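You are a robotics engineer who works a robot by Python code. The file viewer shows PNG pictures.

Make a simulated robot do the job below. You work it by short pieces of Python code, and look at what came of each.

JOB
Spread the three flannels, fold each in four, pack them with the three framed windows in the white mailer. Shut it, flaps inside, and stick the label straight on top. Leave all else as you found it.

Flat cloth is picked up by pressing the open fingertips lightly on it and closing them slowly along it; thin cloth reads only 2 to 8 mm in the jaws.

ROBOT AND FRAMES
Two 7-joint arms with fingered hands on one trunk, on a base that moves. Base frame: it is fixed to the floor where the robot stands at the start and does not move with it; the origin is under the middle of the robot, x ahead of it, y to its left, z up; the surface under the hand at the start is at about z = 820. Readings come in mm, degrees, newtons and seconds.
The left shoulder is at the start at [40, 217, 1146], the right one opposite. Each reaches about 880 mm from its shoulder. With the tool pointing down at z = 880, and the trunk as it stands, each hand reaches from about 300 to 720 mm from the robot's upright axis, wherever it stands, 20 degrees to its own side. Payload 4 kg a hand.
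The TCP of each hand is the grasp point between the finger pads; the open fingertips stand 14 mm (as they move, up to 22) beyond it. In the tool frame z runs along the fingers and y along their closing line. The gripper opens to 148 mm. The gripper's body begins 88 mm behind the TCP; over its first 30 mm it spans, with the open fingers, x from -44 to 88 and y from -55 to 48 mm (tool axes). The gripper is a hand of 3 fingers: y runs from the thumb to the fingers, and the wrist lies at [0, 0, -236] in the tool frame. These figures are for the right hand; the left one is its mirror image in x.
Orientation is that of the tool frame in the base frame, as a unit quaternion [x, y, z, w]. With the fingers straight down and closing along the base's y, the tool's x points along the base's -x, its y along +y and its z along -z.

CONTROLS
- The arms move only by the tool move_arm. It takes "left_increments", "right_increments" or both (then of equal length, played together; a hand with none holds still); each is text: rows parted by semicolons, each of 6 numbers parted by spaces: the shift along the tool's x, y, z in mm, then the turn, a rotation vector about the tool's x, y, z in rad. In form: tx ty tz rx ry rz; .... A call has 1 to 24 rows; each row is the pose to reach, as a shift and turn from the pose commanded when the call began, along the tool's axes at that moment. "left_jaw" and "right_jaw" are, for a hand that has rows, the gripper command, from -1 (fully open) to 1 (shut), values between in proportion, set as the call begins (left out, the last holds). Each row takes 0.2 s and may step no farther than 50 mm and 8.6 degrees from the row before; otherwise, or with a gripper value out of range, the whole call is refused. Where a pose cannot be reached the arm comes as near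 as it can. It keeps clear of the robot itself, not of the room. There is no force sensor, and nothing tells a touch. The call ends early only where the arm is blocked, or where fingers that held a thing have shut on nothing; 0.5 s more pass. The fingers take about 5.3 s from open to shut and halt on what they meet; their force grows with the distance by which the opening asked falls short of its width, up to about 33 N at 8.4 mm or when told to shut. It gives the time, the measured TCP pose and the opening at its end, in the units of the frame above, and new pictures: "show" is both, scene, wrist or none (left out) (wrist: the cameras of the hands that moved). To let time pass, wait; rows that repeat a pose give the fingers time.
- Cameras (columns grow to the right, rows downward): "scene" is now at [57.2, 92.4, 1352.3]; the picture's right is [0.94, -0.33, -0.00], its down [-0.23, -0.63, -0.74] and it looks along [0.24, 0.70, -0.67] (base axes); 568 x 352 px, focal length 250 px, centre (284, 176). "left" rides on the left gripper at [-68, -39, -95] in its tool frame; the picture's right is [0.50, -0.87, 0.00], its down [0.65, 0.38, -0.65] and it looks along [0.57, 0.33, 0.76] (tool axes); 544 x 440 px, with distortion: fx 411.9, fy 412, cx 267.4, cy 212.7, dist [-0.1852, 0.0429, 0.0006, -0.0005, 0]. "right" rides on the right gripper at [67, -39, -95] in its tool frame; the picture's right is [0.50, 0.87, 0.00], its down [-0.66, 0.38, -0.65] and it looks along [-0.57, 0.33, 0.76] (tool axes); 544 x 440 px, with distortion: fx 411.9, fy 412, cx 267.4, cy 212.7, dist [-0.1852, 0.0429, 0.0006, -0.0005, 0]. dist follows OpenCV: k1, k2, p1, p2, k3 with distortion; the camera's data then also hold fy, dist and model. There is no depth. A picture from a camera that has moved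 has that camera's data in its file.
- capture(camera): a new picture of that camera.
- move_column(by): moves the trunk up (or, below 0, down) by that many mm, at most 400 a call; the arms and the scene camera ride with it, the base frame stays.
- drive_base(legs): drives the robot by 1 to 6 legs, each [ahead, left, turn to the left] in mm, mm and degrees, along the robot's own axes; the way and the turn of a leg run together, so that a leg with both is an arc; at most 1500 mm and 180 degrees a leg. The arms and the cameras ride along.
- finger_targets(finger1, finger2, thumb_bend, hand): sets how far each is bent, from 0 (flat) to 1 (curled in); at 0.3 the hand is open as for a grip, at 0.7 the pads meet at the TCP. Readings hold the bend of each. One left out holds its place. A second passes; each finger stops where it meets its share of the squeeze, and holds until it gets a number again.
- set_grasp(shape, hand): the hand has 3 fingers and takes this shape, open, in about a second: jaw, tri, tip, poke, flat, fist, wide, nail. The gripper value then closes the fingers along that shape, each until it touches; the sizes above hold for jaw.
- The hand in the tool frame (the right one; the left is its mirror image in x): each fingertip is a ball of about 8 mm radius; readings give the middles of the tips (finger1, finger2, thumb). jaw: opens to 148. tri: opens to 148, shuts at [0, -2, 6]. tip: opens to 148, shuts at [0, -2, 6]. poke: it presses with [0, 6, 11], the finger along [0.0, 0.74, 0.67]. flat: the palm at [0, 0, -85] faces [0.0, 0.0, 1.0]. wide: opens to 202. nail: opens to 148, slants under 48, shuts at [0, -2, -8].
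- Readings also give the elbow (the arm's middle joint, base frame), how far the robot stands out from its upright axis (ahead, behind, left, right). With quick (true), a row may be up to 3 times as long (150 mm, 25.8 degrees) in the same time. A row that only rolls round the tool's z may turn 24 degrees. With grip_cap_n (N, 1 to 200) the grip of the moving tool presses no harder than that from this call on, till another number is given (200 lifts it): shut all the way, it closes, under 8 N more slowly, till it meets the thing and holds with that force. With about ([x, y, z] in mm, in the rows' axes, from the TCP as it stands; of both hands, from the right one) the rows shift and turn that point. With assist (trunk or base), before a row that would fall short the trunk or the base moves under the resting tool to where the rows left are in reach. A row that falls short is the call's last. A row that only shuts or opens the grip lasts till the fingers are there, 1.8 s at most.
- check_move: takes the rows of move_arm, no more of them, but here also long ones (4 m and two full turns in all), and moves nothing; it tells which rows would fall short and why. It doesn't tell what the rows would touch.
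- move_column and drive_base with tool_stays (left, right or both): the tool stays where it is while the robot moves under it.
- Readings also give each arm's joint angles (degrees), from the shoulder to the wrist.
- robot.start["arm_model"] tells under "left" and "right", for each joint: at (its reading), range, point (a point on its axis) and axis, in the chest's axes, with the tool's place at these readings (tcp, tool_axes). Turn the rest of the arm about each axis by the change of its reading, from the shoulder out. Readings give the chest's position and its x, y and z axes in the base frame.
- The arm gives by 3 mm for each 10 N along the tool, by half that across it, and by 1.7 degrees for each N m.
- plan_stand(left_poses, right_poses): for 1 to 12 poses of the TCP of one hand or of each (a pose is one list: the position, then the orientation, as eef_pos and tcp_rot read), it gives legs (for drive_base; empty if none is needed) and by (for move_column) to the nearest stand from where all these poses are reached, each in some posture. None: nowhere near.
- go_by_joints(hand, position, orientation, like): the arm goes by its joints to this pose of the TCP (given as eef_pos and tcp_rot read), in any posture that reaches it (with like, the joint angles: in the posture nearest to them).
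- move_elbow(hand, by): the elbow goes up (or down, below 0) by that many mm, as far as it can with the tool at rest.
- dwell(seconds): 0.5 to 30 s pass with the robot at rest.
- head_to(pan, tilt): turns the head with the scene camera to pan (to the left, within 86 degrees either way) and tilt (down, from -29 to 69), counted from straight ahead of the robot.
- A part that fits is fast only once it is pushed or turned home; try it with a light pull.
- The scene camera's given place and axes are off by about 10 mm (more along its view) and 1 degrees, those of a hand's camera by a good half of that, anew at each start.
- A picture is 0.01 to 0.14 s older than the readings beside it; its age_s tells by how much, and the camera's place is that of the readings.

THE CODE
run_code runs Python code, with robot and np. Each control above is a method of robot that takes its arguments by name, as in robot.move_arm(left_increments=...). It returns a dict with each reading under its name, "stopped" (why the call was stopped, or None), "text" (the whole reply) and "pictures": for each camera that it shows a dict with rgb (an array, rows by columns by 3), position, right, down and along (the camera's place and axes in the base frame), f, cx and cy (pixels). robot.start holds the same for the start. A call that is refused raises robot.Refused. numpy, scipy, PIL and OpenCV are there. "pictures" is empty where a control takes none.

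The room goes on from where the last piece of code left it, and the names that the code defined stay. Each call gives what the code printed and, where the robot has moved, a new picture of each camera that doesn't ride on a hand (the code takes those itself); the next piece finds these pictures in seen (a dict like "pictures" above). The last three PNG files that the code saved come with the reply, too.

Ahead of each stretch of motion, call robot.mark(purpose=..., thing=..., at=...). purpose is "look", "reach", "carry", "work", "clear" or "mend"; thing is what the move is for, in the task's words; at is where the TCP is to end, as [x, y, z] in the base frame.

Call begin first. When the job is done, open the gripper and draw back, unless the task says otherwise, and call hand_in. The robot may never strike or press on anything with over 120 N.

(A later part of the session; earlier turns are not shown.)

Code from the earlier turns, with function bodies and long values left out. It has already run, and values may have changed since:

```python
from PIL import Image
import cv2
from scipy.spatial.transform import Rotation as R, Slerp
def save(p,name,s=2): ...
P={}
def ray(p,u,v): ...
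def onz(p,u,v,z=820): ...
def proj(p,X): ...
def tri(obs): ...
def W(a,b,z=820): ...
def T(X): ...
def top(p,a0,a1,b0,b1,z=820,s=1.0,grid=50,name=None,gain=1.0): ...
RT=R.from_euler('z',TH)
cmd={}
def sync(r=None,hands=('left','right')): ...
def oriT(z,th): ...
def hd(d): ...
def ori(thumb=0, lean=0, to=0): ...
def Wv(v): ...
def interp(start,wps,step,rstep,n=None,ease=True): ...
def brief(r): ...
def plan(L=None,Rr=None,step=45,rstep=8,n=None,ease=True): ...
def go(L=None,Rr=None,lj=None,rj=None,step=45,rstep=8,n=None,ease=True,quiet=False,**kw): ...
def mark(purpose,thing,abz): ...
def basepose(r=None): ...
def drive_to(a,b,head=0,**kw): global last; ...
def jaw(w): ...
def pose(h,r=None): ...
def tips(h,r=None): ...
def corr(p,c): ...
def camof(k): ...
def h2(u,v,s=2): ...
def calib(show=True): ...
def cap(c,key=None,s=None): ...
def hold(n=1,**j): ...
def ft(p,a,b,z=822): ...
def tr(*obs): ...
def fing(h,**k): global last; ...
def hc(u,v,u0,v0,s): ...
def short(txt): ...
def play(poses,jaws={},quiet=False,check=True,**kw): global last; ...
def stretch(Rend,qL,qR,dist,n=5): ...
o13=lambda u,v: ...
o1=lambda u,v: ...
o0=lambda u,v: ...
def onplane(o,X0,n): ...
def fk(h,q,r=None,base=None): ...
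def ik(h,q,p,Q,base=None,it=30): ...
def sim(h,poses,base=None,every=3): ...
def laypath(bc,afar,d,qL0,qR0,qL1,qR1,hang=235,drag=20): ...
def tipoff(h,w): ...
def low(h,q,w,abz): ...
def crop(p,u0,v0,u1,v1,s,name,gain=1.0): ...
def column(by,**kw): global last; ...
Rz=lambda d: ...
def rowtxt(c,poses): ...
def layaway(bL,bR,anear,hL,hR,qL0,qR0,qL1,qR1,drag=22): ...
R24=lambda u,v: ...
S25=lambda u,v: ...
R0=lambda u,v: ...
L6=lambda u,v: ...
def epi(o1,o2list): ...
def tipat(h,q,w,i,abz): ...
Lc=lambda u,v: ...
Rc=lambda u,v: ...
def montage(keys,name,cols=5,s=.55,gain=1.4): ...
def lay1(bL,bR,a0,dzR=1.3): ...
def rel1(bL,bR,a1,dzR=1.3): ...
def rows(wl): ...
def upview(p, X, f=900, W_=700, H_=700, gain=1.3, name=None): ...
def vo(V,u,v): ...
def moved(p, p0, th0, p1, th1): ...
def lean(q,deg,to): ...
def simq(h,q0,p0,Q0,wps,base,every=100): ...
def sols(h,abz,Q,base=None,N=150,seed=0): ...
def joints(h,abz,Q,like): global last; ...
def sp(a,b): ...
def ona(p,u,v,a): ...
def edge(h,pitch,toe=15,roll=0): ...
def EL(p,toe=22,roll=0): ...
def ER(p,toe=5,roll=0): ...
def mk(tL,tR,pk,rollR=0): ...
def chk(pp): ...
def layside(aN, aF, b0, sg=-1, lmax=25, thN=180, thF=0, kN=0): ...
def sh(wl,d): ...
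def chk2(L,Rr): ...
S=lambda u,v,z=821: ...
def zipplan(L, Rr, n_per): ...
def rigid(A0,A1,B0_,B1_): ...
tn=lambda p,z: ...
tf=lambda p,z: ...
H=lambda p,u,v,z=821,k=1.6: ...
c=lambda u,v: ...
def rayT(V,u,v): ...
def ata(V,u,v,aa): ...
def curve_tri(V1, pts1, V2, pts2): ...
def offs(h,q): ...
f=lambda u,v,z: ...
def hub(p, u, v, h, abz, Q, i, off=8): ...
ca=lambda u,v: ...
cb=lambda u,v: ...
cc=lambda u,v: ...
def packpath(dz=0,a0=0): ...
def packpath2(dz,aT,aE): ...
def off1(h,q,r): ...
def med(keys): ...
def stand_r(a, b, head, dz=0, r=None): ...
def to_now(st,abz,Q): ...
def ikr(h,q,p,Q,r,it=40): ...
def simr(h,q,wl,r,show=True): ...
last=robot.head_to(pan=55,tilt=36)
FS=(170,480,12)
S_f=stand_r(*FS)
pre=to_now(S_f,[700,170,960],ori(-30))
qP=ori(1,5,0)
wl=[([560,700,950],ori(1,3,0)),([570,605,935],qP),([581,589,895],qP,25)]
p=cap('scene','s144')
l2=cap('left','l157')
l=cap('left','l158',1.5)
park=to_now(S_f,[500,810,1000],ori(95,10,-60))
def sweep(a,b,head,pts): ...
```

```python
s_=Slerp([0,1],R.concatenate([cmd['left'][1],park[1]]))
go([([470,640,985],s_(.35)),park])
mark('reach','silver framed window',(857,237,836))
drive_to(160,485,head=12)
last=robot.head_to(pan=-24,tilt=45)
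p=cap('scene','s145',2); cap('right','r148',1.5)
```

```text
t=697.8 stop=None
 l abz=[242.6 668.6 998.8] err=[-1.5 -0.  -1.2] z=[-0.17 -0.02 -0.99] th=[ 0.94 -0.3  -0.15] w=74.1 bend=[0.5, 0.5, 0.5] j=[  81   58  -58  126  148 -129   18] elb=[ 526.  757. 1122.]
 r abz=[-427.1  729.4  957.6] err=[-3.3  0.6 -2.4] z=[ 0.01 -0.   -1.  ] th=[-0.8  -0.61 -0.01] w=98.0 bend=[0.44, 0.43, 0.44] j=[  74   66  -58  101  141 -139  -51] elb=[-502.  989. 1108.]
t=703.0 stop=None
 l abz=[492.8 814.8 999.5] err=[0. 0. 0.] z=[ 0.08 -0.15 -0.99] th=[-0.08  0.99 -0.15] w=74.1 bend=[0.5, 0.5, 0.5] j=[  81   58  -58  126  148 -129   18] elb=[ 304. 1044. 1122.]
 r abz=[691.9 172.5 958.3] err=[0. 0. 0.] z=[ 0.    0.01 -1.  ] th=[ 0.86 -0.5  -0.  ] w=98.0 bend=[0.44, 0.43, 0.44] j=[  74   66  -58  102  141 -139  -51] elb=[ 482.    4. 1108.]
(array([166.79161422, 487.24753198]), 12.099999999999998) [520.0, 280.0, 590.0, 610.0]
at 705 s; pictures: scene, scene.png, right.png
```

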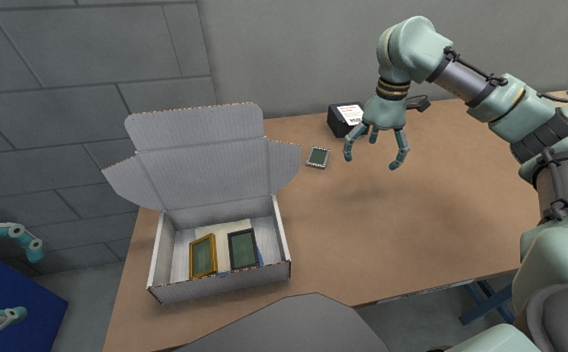

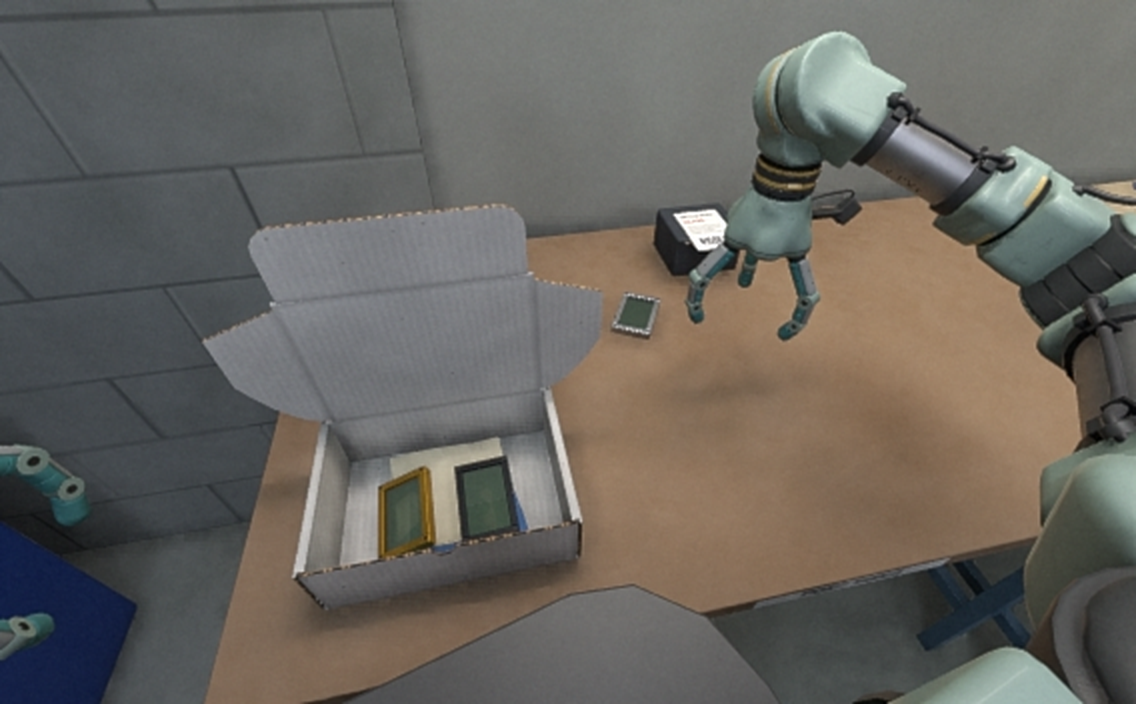

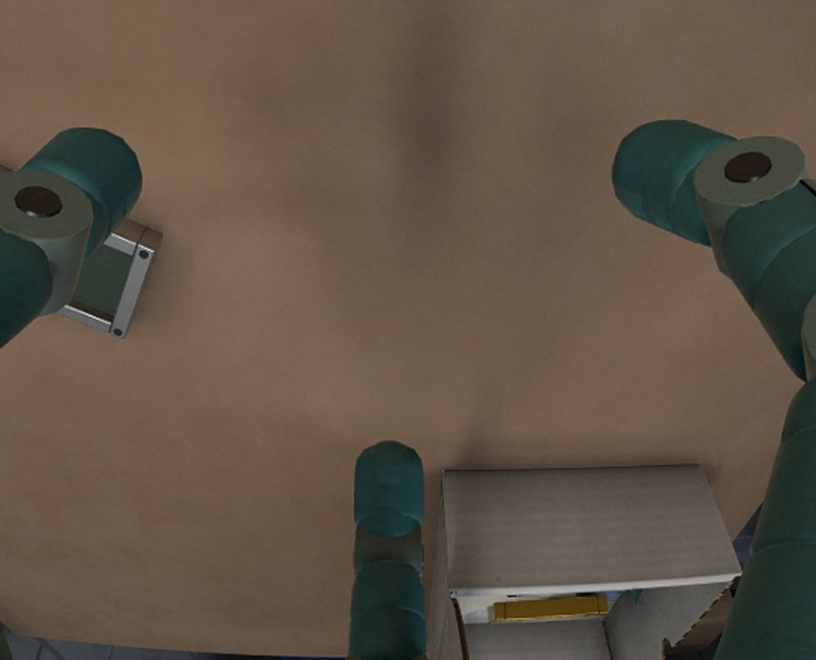

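```python
go(None,[([810,222,925],ori(-30)),([856,238,885],ori(-30),35)])
r=cap('right','r149',1.5)
top(r,770,930,160,320,z=832,s=4,grid=10,gain=1.3,name='t.png')
p=cap('scene','s146'); crop(p,130,200,310,310,6,'c.png',1.2);
```

```text
t=707.1 stop=None
 l abz=[493.9 815.3 998.8] err=[ 1.1  0.5 -0.7] z=[ 0.08 -0.15 -0.99] th=[-0.08  0.98 -0.15] w=74.1 bend=[0.5, 0.5, 0.5] j=[  81   59  -58  126  148 -129   18] elb=[ 303. 1045. 1122.]
 r abz=[857.1 238.4 884.2] err=[ 1.1  0.4 -0.8] z=[ 0. -0. -1.] th=[ 0.86 -0.5   0.  ] w=98.0 bend=[0.44, 0.43, 0.44] j=[  73   34  -48   52  106 -132  -81] elb=[ 587.  167. 1067.]
at 707 s; pictures: scene, right.png, t.png, c.png
```

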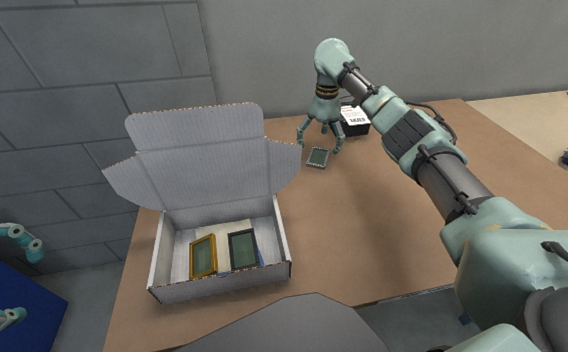

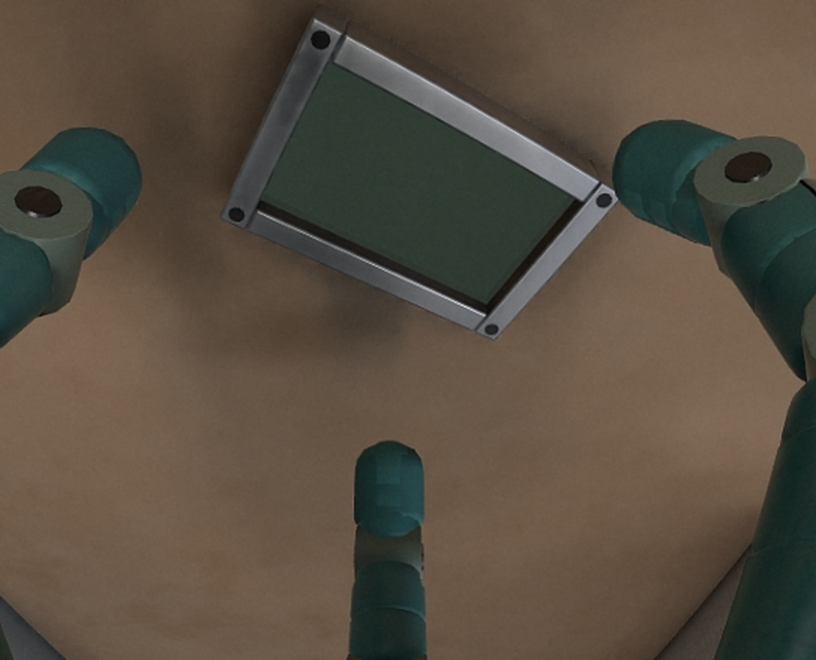

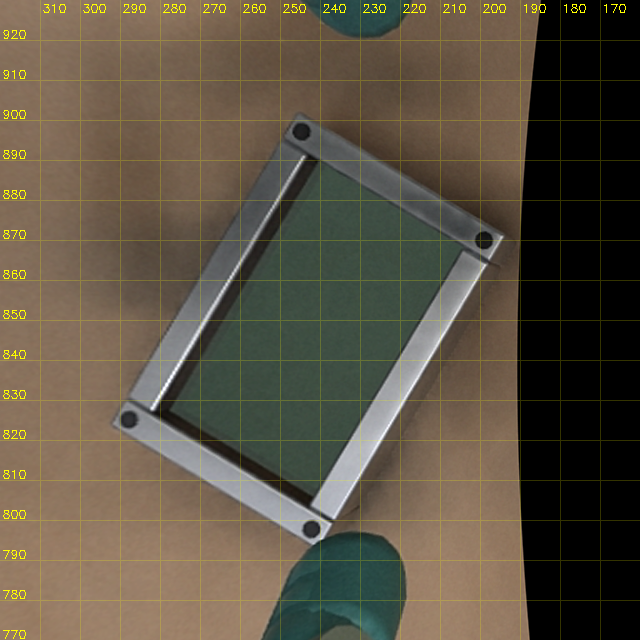

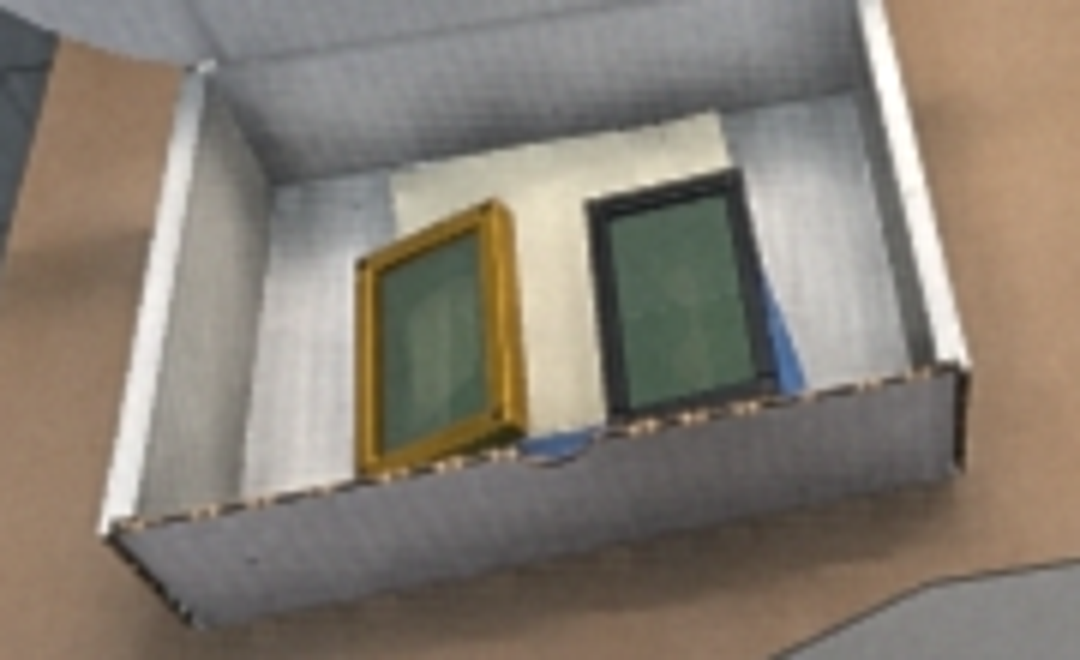

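```python
l=P['l158']; p=P['s146']
def sc(u,v): return (p,130+(u+.5)/6-.5,200+(v+.5)/6-.5)
for nm,a_,b_ in [('gold FR',(357,234),(503,420)),('gold BR',(607,97),(497,200)),('gold FL',(260,73),(362,475)),('blk BL',(610,184),(585,203)),('blk BR',(658,305),(740,168)),('blk FL',(385,283),(608,420))]:
    X,e=tri([(l,a_[0]/1.5,a_[1]/1.5),sc(*b_)]); print(nm,T(X).round(1),e)
go(None,[([856.7,238.2,850],ori(-30.7),20),([856.7,238.2,836],None,9)])
hold(1,rj=jaw(40),grip_cap_n=10)
print(last['right_fingertips'])
r=cap('right','r150',1.5)
```

```text
gold FR [531.4 566.1 856.6] [array([-2.3, -0.8]), array([ 0.4, -0.5])]
gold BR [620.8 566.9 852.6] [array([-3.1, -0.7]), array([ 0.3, -0.6])]
gold FL [531.4 619.3 835.4] [array([3.5, 1.7]), array([-0.8,  0.6])]
blk BL [613.1 535.5 850.4] [array([-1.6, -0.4]), array([ 0.1, -0.4])]
blk BR [614.2 476.5 853.1] [array([-2.3, -0.6]), array([ 0.1, -0.6])]
blk FL [527.4 535.  845.4] [array([1.8, 0.7]), array([-0.3,  0.5])]
t=708.6 stop=None
 l abz=[493.8 815.1 998.9] err=[ 1.   0.3 -0.6] z=[ 0.08 -0.15 -0.99] th=[-0.08  0.98 -0.15] w=74.1 bend=[0.5, 0.5, 0.5] j=[  81   59  -58  126  148 -129   18] elb=[ 304. 1044. 1122.]
 r abz=[857.5 237.9 835.9] err=[ 0.8 -0.3 -0.1] z=[ 0. -0. -1.] th=[ 0.86 -0.51  0.  ] w=98.0 bend=[0.44, 0.43, 0.44] j=[  69   33  -47   50   99 -124  -87] elb=[ 582.  171. 1042.]
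t=710.2 stop=None
 l abz=[493.9 815.2 998.9] err=[ 1.1  0.4 -0.6] z=[ 0.08 -0.15 -0.99] th=[-0.08  0.98 -0.15] w=74.1 bend=[0.5, 0.5, 0.5] j=[  81   59  -58  126  148 -129   18] elb=[ 304. 1044. 1122.]
 r abz=[857.7 238.5 835.6] err=[ 1.   0.3 -0.4] z=[ 0. -0. -1.] th=[ 0.86 -0.51  0.  ] w=63.7 bend=[0.52, 0.53, 0.53] j=[  69   33  -47   50   99 -124  -87] elb=[ 583.  172. 1042.]
[[36.1, 19.7, 5.9], [-34.9, 18.5, 5.8], [-0.4, -37.7, 5.0]]
at 710 s; pictures: scene, right.png
```

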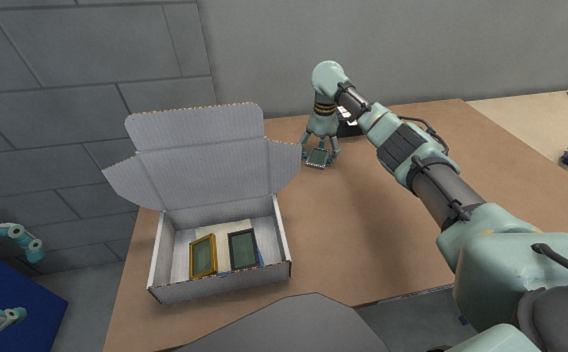

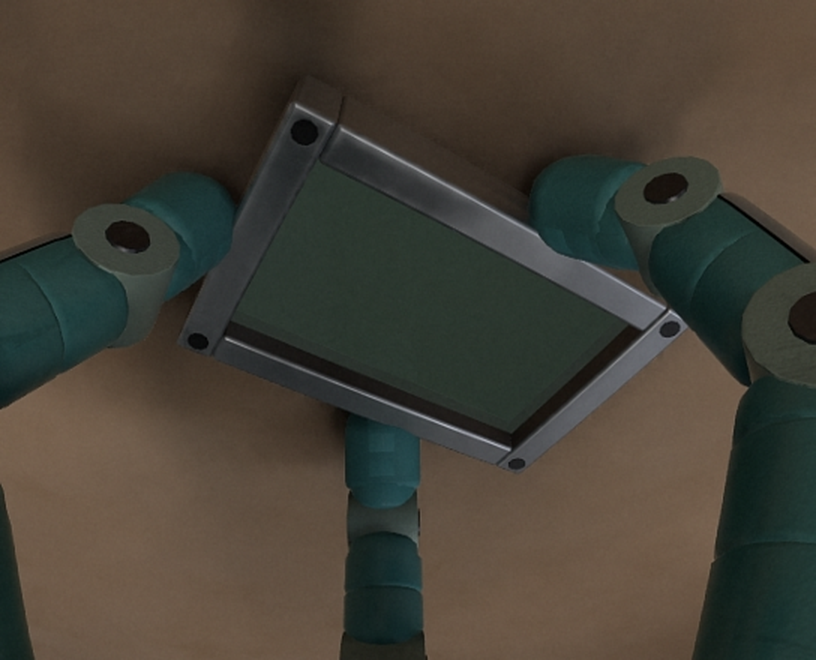

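```python
mark('carry','silver framed window',(573,528,868))
wl=[([855,238,862],None,12),([760,225,925],ori(-42),36),([640,250,945],ori(-60)),([570,345,950],ori(-75)),([565,480,945],ori(-88)),([571,527,902],ori(-89),28)]
simr('right',last['right_joint angles'],[(w[0],w[1] or ori(-30.7)) if w[1] is None else w for w in wl[1:]]+[([573,528,868],ori(-89))],last)
go(None,wl)
r=cap('right','r151',1.5); p=cap('scene','s147'); crop(p,130,150,330,310,5,'c.png',1.2);
```

```text
r [760. 225. 925.] q [  73   51  -57   86  130 -139  -43] e0 sh [ 249.  282. 1139.] elb [ 542.   70. 1080.] wr [ 760.  225. 1161.]
r [640. 250. 945.] q [  79   63  -68  117  139 -131   -7] e0 sh [ 249.  282. 1139.] elb [ 501.   17. 1114.] wr [ 640.  250. 1181.]
r [570. 345. 950.] q [  88   52  -77  131  140 -123   30] e0 sh [ 249.  282. 1139.] elb [ 549.   71. 1137.] wr [ 570.  345. 1186.]
r [565. 480. 945.] q [  92   29  -84  121  134 -117   52] e0 sh [ 249.  282. 1139.] elb [ 607.  205. 1152.] wr [ 565.  480. 1181.]
r [571. 527. 902.] q [  86   21  -85  115  127 -117   53] e0 sh [ 249.  282. 1139.] elb [ 614.  252. 1115.] wr [ 571.  527. 1138.]
r [573. 528. 868.] q [  81   21  -85  114  121 -116   52] e0 sh [ 249.  282. 1139.] elb [ 610.  252. 1085.] wr [ 573.  528. 1104.]
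t=715.0 stop=None
 l abz=[493.7 816.1 998.6] err=[ 0.9  1.3 -0.9] z=[ 0.08 -0.15 -0.99] th=[-0.08  0.98 -0.15] w=74.1 bend=[0.5, 0.5, 0.5] j=[  81   58  -58  126  148 -129   18] elb=[ 304. 1044. 1122.]
 r abz=[572.2 527.4 902.1] err=[1.2 0.4 0.1] z=[-0.01 -0.   -1.  ] th=[ 0.02 -1.    0.  ] w=64.0 bend=[0.52, 0.53, 0.53] j=[  86   22  -85  116  127 -116   53] elb=[ 612.  250. 1119.]
at 715 s; pictures: scene, right.png, c.png
```

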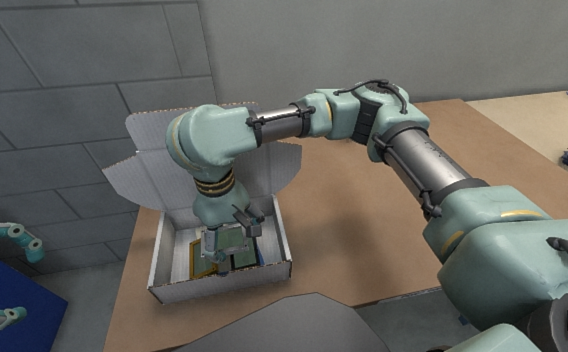

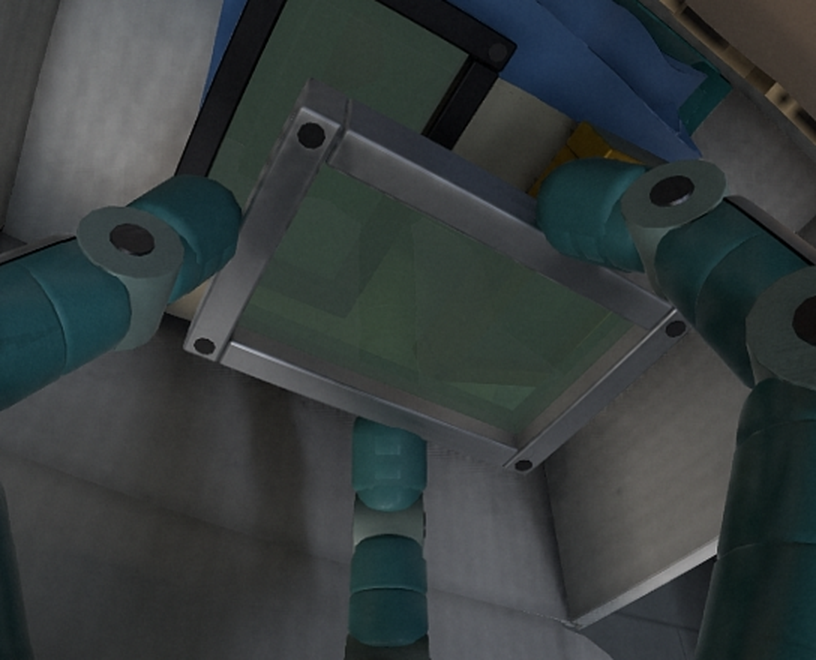

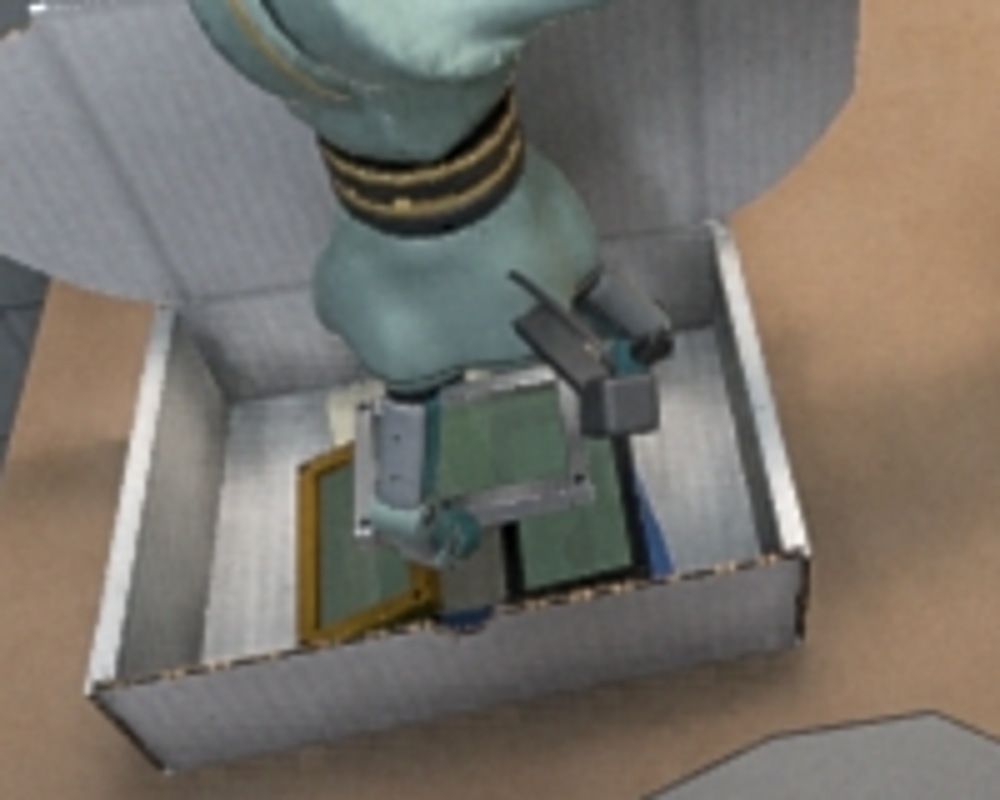

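```python
go(None,[([573,528,878],None,14),([573,528,867],None,5)])
r=cap('right','r152')
mark('clear','silver framed window',(550,500,950))
hold(1,rj=jaw(78))
r2=cap('right','r153')
Image.fromarray(np.hstack([crop(r,0,0,544,440,1.3,None,1.6),crop(r2,0,0,544,440,1.3,None,1.6)])).save('c.png')
```

```text
t=716.4 stop=None
 l abz=[493.6 816.1 998.7] err=[ 0.8  1.3 -0.8] z=[ 0.08 -0.15 -0.99] th=[-0.08  0.98 -0.15] w=74.1 bend=[0.5, 0.5, 0.5] j=[  81   58  -58  126  148 -129   18] elb=[ 304. 1044. 1122.]
 r abz=[573.4 528.1 867.8] err=[0.4 0.1 0.8] z=[-0.  0. -1.] th=[ 0.02 -1.   -0.  ] w=63.7 bend=[0.52, 0.53, 0.54] j=[  81   22  -85  115  122 -116   52] elb=[ 609.  249. 1086.]
t=717.8 stop=None
 l abz=[493.6 816.1 998.7] err=[ 0.8  1.3 -0.8] z=[ 0.08 -0.15 -0.99] th=[-0.08  0.98 -0.15] w=74.1 bend=[0.5, 0.5, 0.5] j=[  81   58  -58  126  148 -129   18] elb=[ 304. 1044. 1122.]
 r abz=[573.9 528.3 867.8] err=[0.9 0.3 0.8] z=[-0.01 -0.   -1.  ] th=[ 0.02 -1.    0.  ] w=78.0 bend=[0.49, 0.49, 0.49] j=[  81   22  -85  115  122 -116   52] elb=[ 609.  250. 1087.]
at 718 s; pictures: scene, c.png
```

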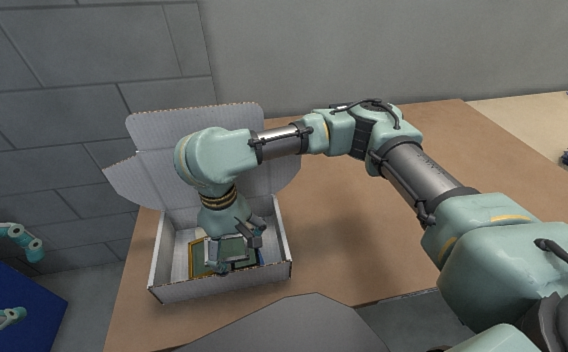

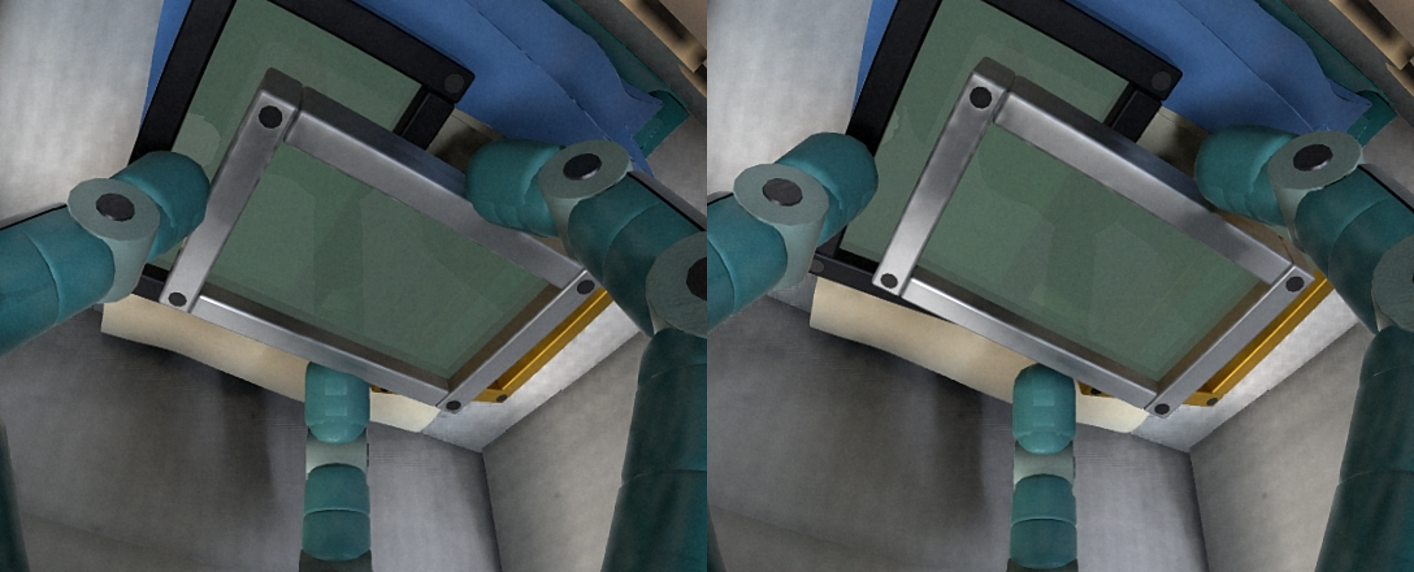

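```python
go(None,[([572,528,895],None,14),([556,490,950],ori(-90,4,20),30),([540,300,1010],ori(-92,10,60))])
r=cap('right','r154',1.5); l=cap('left','l159',1.5); p=cap('scene','s148'); crop(p,90,90,320,315,4.5,'c.png',1.2);
```

```text
t=721.0 stop=None
 l abz=[493.9 815.  999. ] err=[ 1.1  0.2 -0.5] z=[ 0.08 -0.15 -0.99] th=[-0.08  0.98 -0.15] w=74.1 bend=[0.5, 0.5, 0.5] j=[  81   58  -58  126  148 -129   18] elb=[ 304. 1044. 1122.]
 r abz=[ 540.4  299.7 1010. ] err=[ 0.4 -0.3  0. ] z=[ 0.08  0.15 -0.99] th=[-0.03 -0.99 -0.15] w=78.0 bend=[0.49, 0.49, 0.49] j=[  96   68  -71  140  146 -117   38] elb=[ 476.   -1. 1168.]
at 721 s; pictures: scene, right.png, left.png, c.png
```

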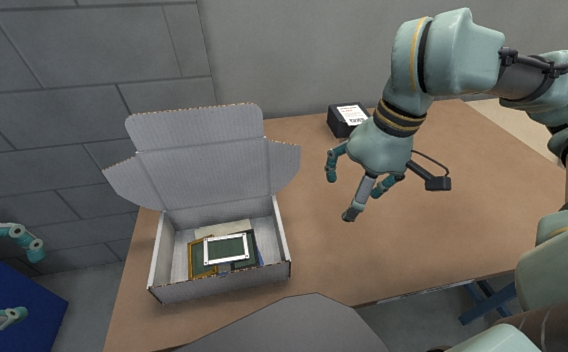

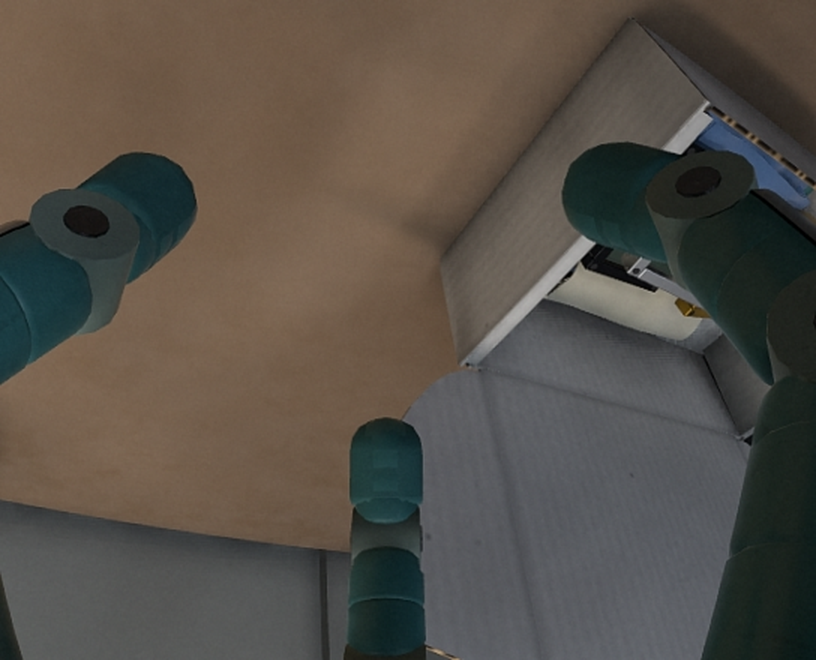

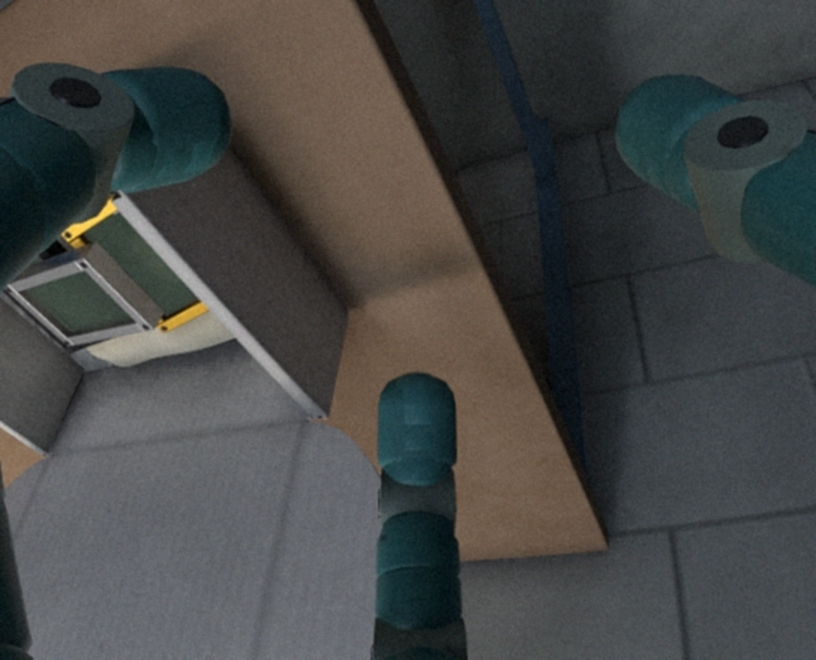

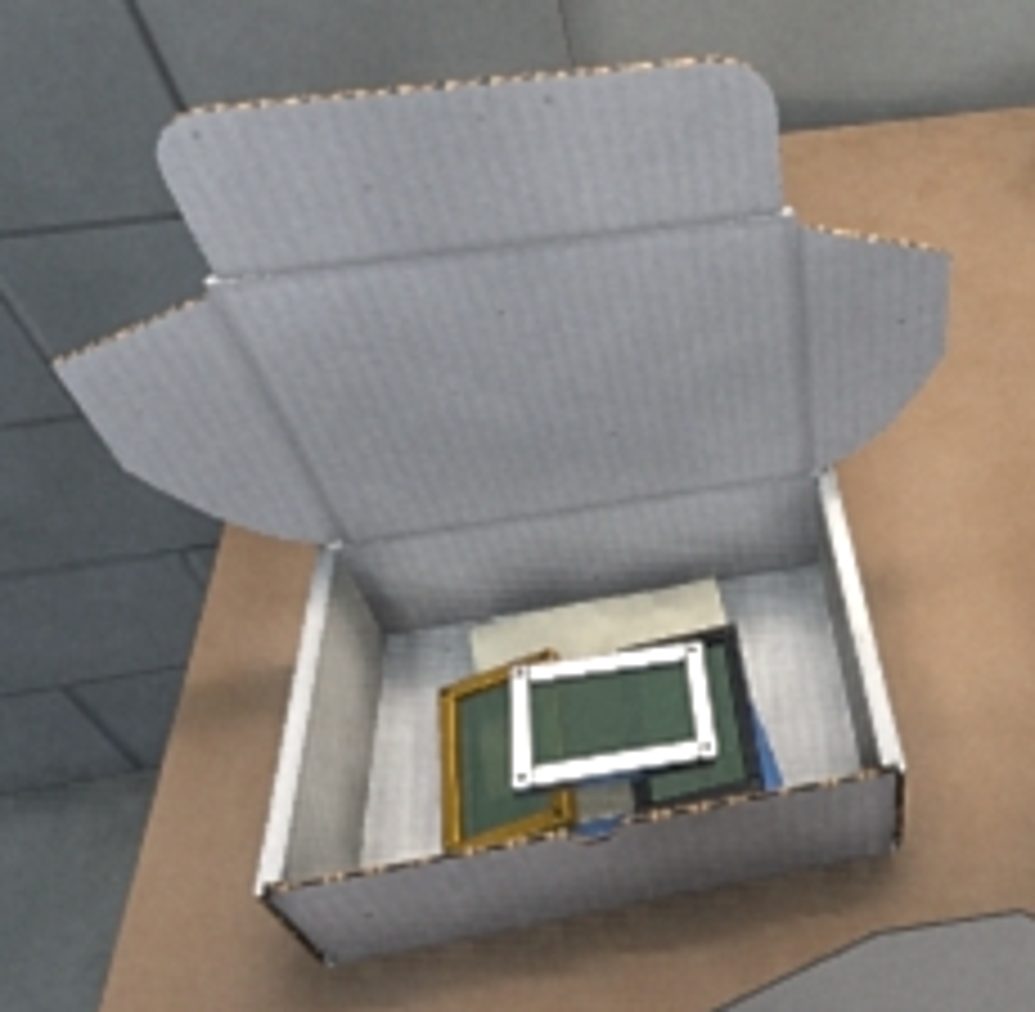

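```python
def cz(k,o,s): return lambda u,v:(P[k],o[0]+(u+.5)/s-.5,o[1]+(v+.5)/s-.5)
A=cz('s148',(90,90),4.5); B=cz('s143',(240,110),4.5); C=cz('s139',(200,75),6); Lc=cz('l159',(0,0),1.5); Rc=cz('r154',(0,0),1.5); L2=cz('l144',(0,0),1.5); R2=cz('r147',(0,0),1.5)
pts={'hinge L':[A(345,545),Lc(305,420),C(291,612),B(437,655)],'hinge R':[A(812,476),Rc(482,372),Lc(47,456),L2(280,352)],
'dust top L':[A(212,298),B(480,420),C(270,343)],'tip L':[A(55,365),B(368,545),C(143,433)],'tip L low':[A(125,470),B(355,650),C(160,550)],
'dust top R':[A(797,227),B(733,203),C(603,218)],'tip R':[A(951,254),B(772,200),C(685,226)],
'tuck L':[A(207,281),B(484,398),C(264,324)],'tuck R':[A(792,209),B(737,190),C(603,200)],
'rim FL':[A(258,893),B(775,937),C(503,788)],'rim FR':[A(905,766),B(980,572),C(840,567),Rc(708,102)],'bot FR':[A(902,847),Rc(633,17)],'bot BR':[Rc(441,262)],'bot BL':[Lc(348,309)]}
for k,o in pts.items():
    if len(o)>1:
        X,e=tri(o); print(k,T(X).round(1),np.abs(e).max().round(1))
    else: print(k,T(onz(*o[0],820)).round(1))
print('hinge R hand only',T(tri([Rc(482,372),Lc(47,456),L2(280,352)])[0]).round(1))
print('hinge L hand only',T(tri([Lc(305,420),R2(500,380),L2(717,251)])[0]).round(1))
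print('top', [ona(*A(u,v),a_) for u,v,a_ in [(190,110,668),(730,58,663)]])
```

```text
hinge L [667.1 656.8 899.7] 2.3
hinge R [661.4 428.2 899.6] 5.1
dust top L [ 665.8  655.4 1053.9] 1.9
tip L [ 668.9  723.7 1032.3] 0.7
tip L low [668.3 725.1 970.8] 0.6
dust top R [ 663.6  425.5 1051.5] 1.6
tip R [ 662.1  357.2 1025.9] 1.6
tuck L [ 667.2  654.5 1062.7] 1.3
tuck R [ 663.1  427.2 1061.3] 1.6
rim FL [498.5 672.1 898.4] 1.5
rim FR [493.3 420.1 899.7] 3.7
bot FR [492.  418.6 829. ] 0.9
bot BR [666.5 419.8 820. ]
bot BL [666.4 673.6 820. ]
hinge R hand only [661.6 429.7 900. ]
hinge L hand only [669.4 659.1 900.4]
top [array([ 668.        ,  631.14586585, 1136.35979042]), array([ 663.        ,  445.68096675, 1135.56801243])]
at 721 s; pictures: none, as the robot has not moved
```

```python
BO=np.array([664.8,543.3,900.]); yaw=np.radians(-1.35)
EA=np.array([np.cos(yaw),np.sin(yaw),0]); EB=np.array([-np.sin(yaw),np.cos(yaw),0]); EZ=np.array([0,0,1.])
def lidax(th):
    t=np.radians(th); return EZ*np.cos(t)-EA*np.sin(t), -EA*np.cos(t)-EZ*np.sin(t)   # v (along lid), n (inner normal)
def TCPfor(C,Q,off): return np.array(C,float)-(RT.inv()*Q).apply(off)
def dustpose(h,phi,phih,eps=66,u=50,v=114,back=0,th=0):
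    s=1 if h=='left' else -1; ev,n=lidax(th)
    eu=lambda f:s*EB*np.cos(np.radians(f))+n*np.sin(np.radians(f))
    out=lambda f:s*EB*np.sin(np.radians(f))-n*np.cos(np.radians(f))
    C=BO+s*115*EB+v*ev+u*eu(phi); e=np.radians(eps)
    z=-(np.cos(e)*eu(phih)+np.sin(e)*ev); Q=oriT(z,out(phih))
    return (TCPfor(C,Q,[0,-2.7,6+back]),Q)
def handpts(h,abz,Q,r=(8.5,8.5,8.5)):
    s=1 if h=='right' else -1; out=[]
    for ri,d in zip(r,([s*.866,.5],[-s*.866,.5],[0,-1])):
        t=(ri-8.5)/26.5
        ch=[(ri,6),(24+26*t,-6.5-4.5*min(t,1.5)),(42.5+16.5*t*(1-.12*max(t-1,0)),-39-5*min(t,2)),(36,-88)]
        for (r0,z0),(r1,z1),rad in zip(ch[:-1],ch[1:],(8.5,10,11)):
            for k in np.linspace(0,1,5): rr=r0+(r1-r0)*k; out.append([d[0]*rr,d[1]*rr,z0+(z1-z0)*k,rad])
    for d in ([.866,.5],[-.866,.5],[0,-1]): out.append([d[0]*28,d[1]*28,-108,25])
    out+=[[0,0,-135,40],[0,0,-180,42],[0,0,-236,62],[s*72,-41,-99,20],[s*45,-26,-112,12]]
    out=np.array(out); return np.array(abz)+(RT.inv()*Q).apply(out[:,:3]),out[:,3]
def panels(th=0,pl=0,pr=0,pt=0):
    ev,n=lidax(th); Pn={}
    g=lambda a0,a1,b0,b1:np.array([(x,y) for x in np.linspace(a0,a1,int(abs(a1-a0)/3)+2) for y in np.linspace(b0,b1,int(abs(b1-b0)/3)+2)])
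    G=g(0,163,-115,115); Pn['lid']=BO+G[:,:1]*ev+G[:,1:]*EB
    G=g(0,73,-113,113); f=np.radians(pt); Pn['tuck']=BO+163*ev+G[:,:1]*(ev*np.cos(f)+n*np.sin(f))+G[:,1:]*EB
    G=g(0,68.5,0,153); G=G[(G[:,1]<=153-G[:,0]*.336)&(G[:,1]>=np.interp(G[:,0],[0,15,35,52,68.5],[2,5,20,43,71]))]
    for nm,s,f in (('dustL',1,pl),('dustR',-1,pr)):
        f=np.radians(f); Pn[nm]=BO+s*115*EB+G[:,1:]*ev+G[:,:1]*(s*EB*np.cos(f)+n*np.sin(f))
    G=g(-78,0,-126,126); Pn['front']=BO-168*EA+G[:,:1]*EZ+G[:,1:]*EB
    G=g(-78,0,-168,0); Pn['sides']=np.vstack([BO+G[:,:1]*EZ+G[:,1:]*EA+y*EB for y in (-125,-119,119,125)])
    return Pn
from scipy.spatial import cKDTree
def clear(h,abz,Q,r,Pn):
    X,rad=handpts(h,abz,Q,r); o={}
    for k,p in Pn.items():
        d=cKDTree(p).query(X)[0]-rad-1.5; o[k]=(int(round(d.min())),int(d.argmin()))
    return o
CS=(50,544,0); S_c=stand_r(*CS)
seq=[(0,0),(30,28),(60,55),(90,80),(120,100)]
for h in ('left','right'):
    simr(h,last[h+'_joint angles'],[dustpose(h,0,0,back=50)]+[dustpose(h,*x) for x in seq],S_c)
for x in seq:
    Pn=panels(0,x[0],x[0],0); a_,b_=dustpose('left',*x),dustpose('right',*x)
    XL,rl=handpts('left',*a_,(11,)*3); XR,rr=handpts('right',*b_,(11,)*3)
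    print(x,clear('left',*a_,(11,)*3,Pn),'hands',(np.linalg.norm(XL[:,None]-XR[None],axis=2)-rl[:,None]-rr[None]).min().round())
print([np.round(ona(*A(u,v),668.5)-[0,658.3,900]) for u,v in [(330,545),(280,540),(225,522),(170,495),(125,470)]])
```

```text
l [ 667.  731. 1065.] q [  84   20  -33   54  146 -164  -77] e0 sh [  87.  759. 1141.] elb [ 437.  868. 1131.] wr [ 669.  827. 1281.]
l [ 666.  711. 1019.] q [  77   17  -27   59  139 -163  -77] e0 sh [  87.  759. 1141.] elb [ 437.  854. 1086.] wr [ 668.  807. 1235.]
l [ 640.  703. 1019.] q [  70   24  -30   85  130 -149  -49] e0 sh [  87.  759. 1141.] elb [ 416.  892. 1049.] wr [ 597.  789. 1235.]
l [ 621.  684. 1019.] q [  71   27  -40   99  121 -141  -18] e0 sh [  87.  759. 1141.] elb [ 411.  908. 1055.] wr [ 544.  740. 1235.]
l [ 615.  657. 1019.] q [  79   26  -55  103  117 -138   15] e0 sh [  87.  759. 1141.] elb [ 423.  896. 1093.] wr [ 521.  676. 1235.]
l [ 622.  631. 1019.] q [  87   21  -67   98  117 -138   39] e0 sh [  87.  759. 1141.] elb [ 439.  861. 1133.] wr [ 527.  617. 1235.]
r [ 658.  356. 1065.] q [  85   25  -43   59  143 -148  -84] e0 sh [  86.  326. 1140.] elb [ 427.  192. 1134.] wr [ 655.  260. 1280.]
r [ 658.  376. 1019.] q [  78   23  -39   64  135 -145  -85] e0 sh [  86.  326. 1140.] elb [ 428.  202. 1094.] wr [ 656.  280. 1235.]
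r [ 633.  385. 1019.] q [  74   30  -43   88  125 -131  -55] e0 sh [  86.  326. 1140.] elb [ 406.  160. 1073.] wr [ 585.  301. 1235.]
r [ 615.  405. 1019.] q [  78   32  -53  101  117 -126  -20] e0 sh [  86.  326. 1140.] elb [ 405.  152. 1089.] wr [ 535.  352. 1235.]
r [ 609.  432. 1019.] q [  86   28  -66  104  114 -127   15] e0 sh [  86.  326. 1140.] elb [ 421.  177. 1129.] wr [ 514.  417. 1235.]
r [ 618.  457. 1019.] q [  93   21  -77   98  116 -128   39] e0 sh [  86.  326. 1140.] elb [ 436.  220. 1166.] wr [ 523.  476. 1235.]
(0, 0) {'lid': (26, 20), 'tuck': (31, 23), 'dustL': (-2, 15), 'dustR': (253, 25), 'front': (190, 0), 'sides': (110, 0)} hands 275.0
(30, 28) {'lid': (27, 20), 'tuck': (31, 23), 'dustL': (-2, 0), 'dustR': (238, 25), 'front': (160, 5), 'sides': (106, 0)} hands 242.0
(60, 55) {'lid': (28, 20), 'tuck': (31, 23), 'dustL': (-2, 0), 'dustR': (218, 25), 'front': (139, 5), 'sides': (101, 0)} hands 199.0
(90, 80) {'lid': (26, 20), 'tuck': (26, 25), 'dustL': (-3, 0), 'dustR': (193, 25), 'front': (135, 5), 'sides': (101, 0)} hands 135.0
(120, 100) {'lid': (12, 25), 'tuck': (10, 25), 'dustL': (-5, 1), 'dustR': (129, 10), 'front': (143, 5), 'sides': (106, 30)} hands 16.0
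[array([668.,   5.,  -0.]), array([668.,  24.,   9.]), array([668.,  42.,  28.]), array([668.,  56.,  52.]), array([668.,  66.,  71.])]
at 721 s; pictures: none, as the robot has not moved
```

```python
mark('reach','white mailer side flaps',(662,544,1060))
drive_to(52,544,head=0)
column(100)
last=robot.head_to(pan=0,tilt=42)
p=cap('scene','s149',2)
def overlay(p,Pn,name=None,box=None,s=4,gain=1.2):
    u0,v0,u1,v1=box or (0,0,p['rgb'].shape[1],p['rgb'].shape[0]); im=crop(p,u0,v0,u1,v1,s,None,gain).copy()
    for X in Pn:
        uv=(proj(p,np.array([Wv(x) for x in X]))-[u0,v0]+.5)*s
        for a_,b_ in zip(uv[:-1],uv[1:]):
            if a_.min()>-3000 and b_.min()>-3000: cv2.line(im,tuple(a_.round().astype(int)),tuple(b_.round().astype(int)),(255,60,60),1,cv2.LINE_AA)
    if name: Image.fromarray(im).save(name)
    return im
def wire(th=0,pl=0,pr=0,pt=0):
    ev,n=lidax(th); L=[[BO+y*EB+v*ev for y,v in [(-115,0),(115,0),(115,163),(-115,163),(-115,0)]]]
    f=np.radians(pt); et=ev*np.cos(f)+n*np.sin(f)
    L.append([BO+163*ev+y*EB+d*et for y,d in [(-113,0),(-113,55),(-95,73),(95,73),(113,55),(113,0)]])
    for s,f in ((1,pl),(-1,pr)):
        f=np.radians(f); eu=s*EB*np.cos(f)+n*np.sin(f)
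        L.append([BO+s*115*EB+u*eu+v*ev for u,v in [(0,153),(68,130),(67,71),(56,50),(42,28),(24,9),(0,0)]])
    L.append([BO+x*EA+y*EB for x,y in [(0,126),(-168,126),(-168,-126),(0,-126)]])
    return L
overlay(p,wire(),'c.png',(180,70,380,270),5);
```

```text
t=723.0 stop=None
 l abz=[439.  794.4 998.6] err=[0. 0. 0.] z=[ 0.05 -0.16 -0.99] th=[ 0.13  0.98 -0.15] w=74.1 bend=[0.5, 0.5, 0.5] j=[  81   58  -58  126  148 -129   17] elb=[ 300. 1058. 1122.]
 r abz=[ 376.3  281.3 1009.5] err=[0. 0. 0.] z=[ 0.11  0.13 -0.99] th=[-0.24 -0.96 -0.15] w=78.0 bend=[0.49, 0.49, 0.49] j=[  96   68  -71  140  145 -117   38] elb=[ 249.    1. 1167.]
(array([ 48.84419376, 542.66716755]), 0.10000000000000142) [460.0, 280.0, 590.0, 610.0]
t=725.0 stop=None
 l abz=[ 438.6  794.  1098.3] err=[0. 0. 0.] z=[ 0.05 -0.16 -0.99] th=[ 0.13  0.98 -0.15] w=74.1 bend=[0.5, 0.5, 0.5] j=[  80   58  -57  126  147 -129   18] elb=[ 300. 1058. 1221.]
 r abz=[ 375.7  281.4 1109.3] err=[0. 0. 0.] z=[ 0.11  0.13 -0.99] th=[-0.24 -0.96 -0.15] w=78.0 bend=[0.49, 0.49, 0.49] j=[  95   68  -70  140  145 -117   38] elb=[ 249.    1. 1267.]
[-411.0, 95.0] None
at 726 s; pictures: scene, scene.png, c.png
```

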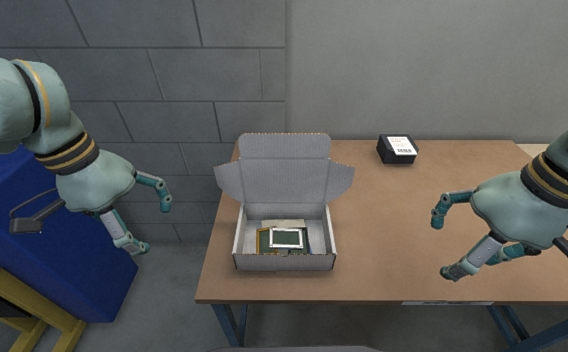

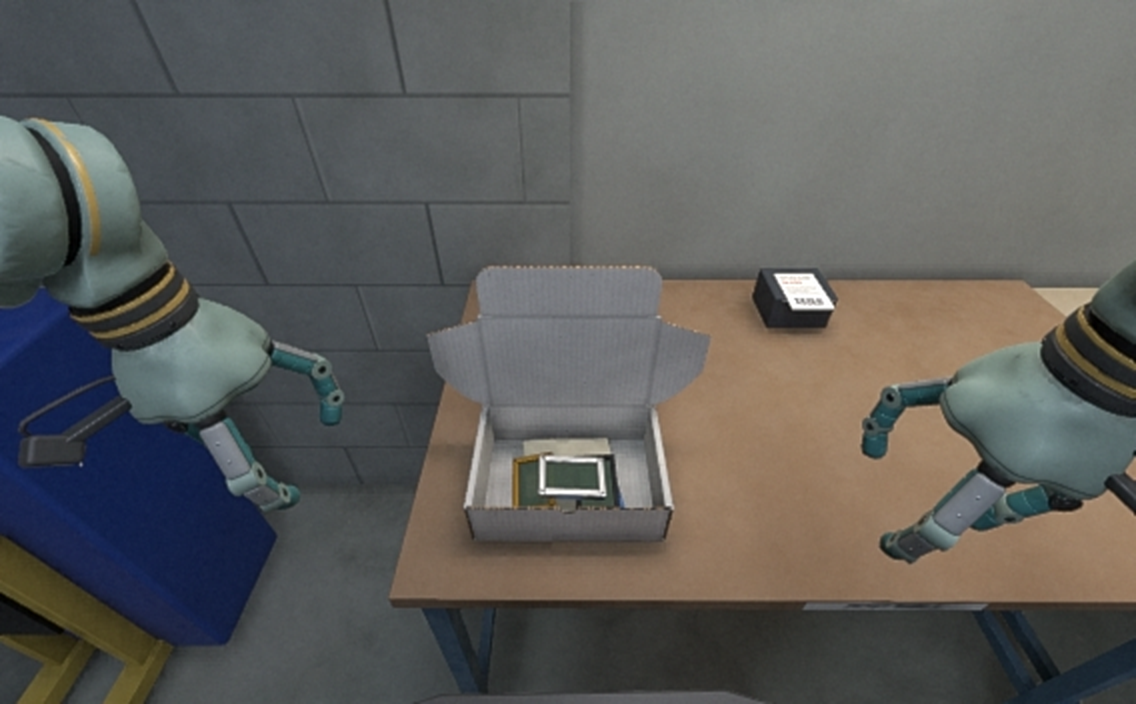

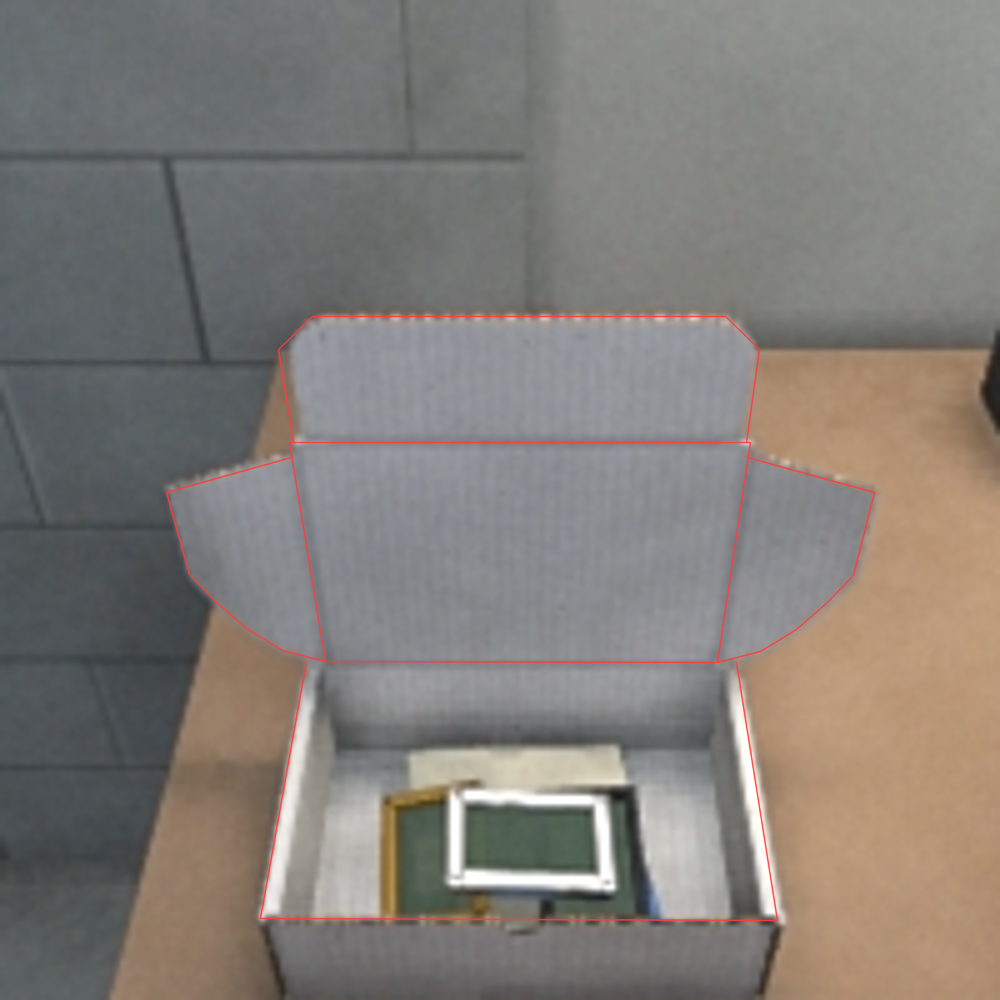

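```python
W2={}
for h,s in (('left',1),('right',-1)):
    pre=dustpose(h,0,0,back=42)
    s_=Slerp([0,1],R.concatenate([cmd[h][1],pre[1]]))
    W2[h]=[(pre[0]+np.array([-45,s*25,32]),s_(.85)),(pre[0],pre[1],25)]
pp=plan(W2['left'],W2['right'])
Pn=panels()
for h in pp:
    print(h,[min(v[0] for v in clear(h,T(p_),q_,(40,)*3,Pn).values()) for p_,q_ in pp[h]])
play(pp,{'left':jaw(36),'right':jaw(36)})
l=cap('left','l160'); r=cap('right','r155')
Image.fromarray(np.hstack([overlay(l,wire(),s=1.4,gain=1.5),overlay(r,wire(),s=1.4,gain=1.5)])).save('c.png')
```

```text
left [193, 179, 167, 154, 142, 130, 115, 97, 81, 67, 56, 45, 33, 31, 24]
right [241, 223, 207, 191, 173, 156, 140, 124, 103, 83, 65, 53, 36, 31, 24]
t=730.5 stop=None
 l abz=[ 666.   727.4 1059.3] err=[-0.4 -0.4  1.4] z=[-0.01 -0.41 -0.91] th=[ 1.   -0.02 -0.  ] w=35.6 bend=[0.6, 0.6, 0.61] j=[  72   24  -36   64  129 -141  -95] elb=[ 419.  891. 1157.]
 r abz=[ 658.2  358.6 1058.9] err=[ 0.5 -0.3  1. ] z=[ 0.01  0.41 -0.91] th=[ 1.   -0.02 -0.  ] w=36.7 bend=[0.61, 0.6, 0.6] j=[  72   27  -40   68  129 -136  -94] elb=[ 412.  180. 1158.]
at 730 s; pictures: scene, c.png
```

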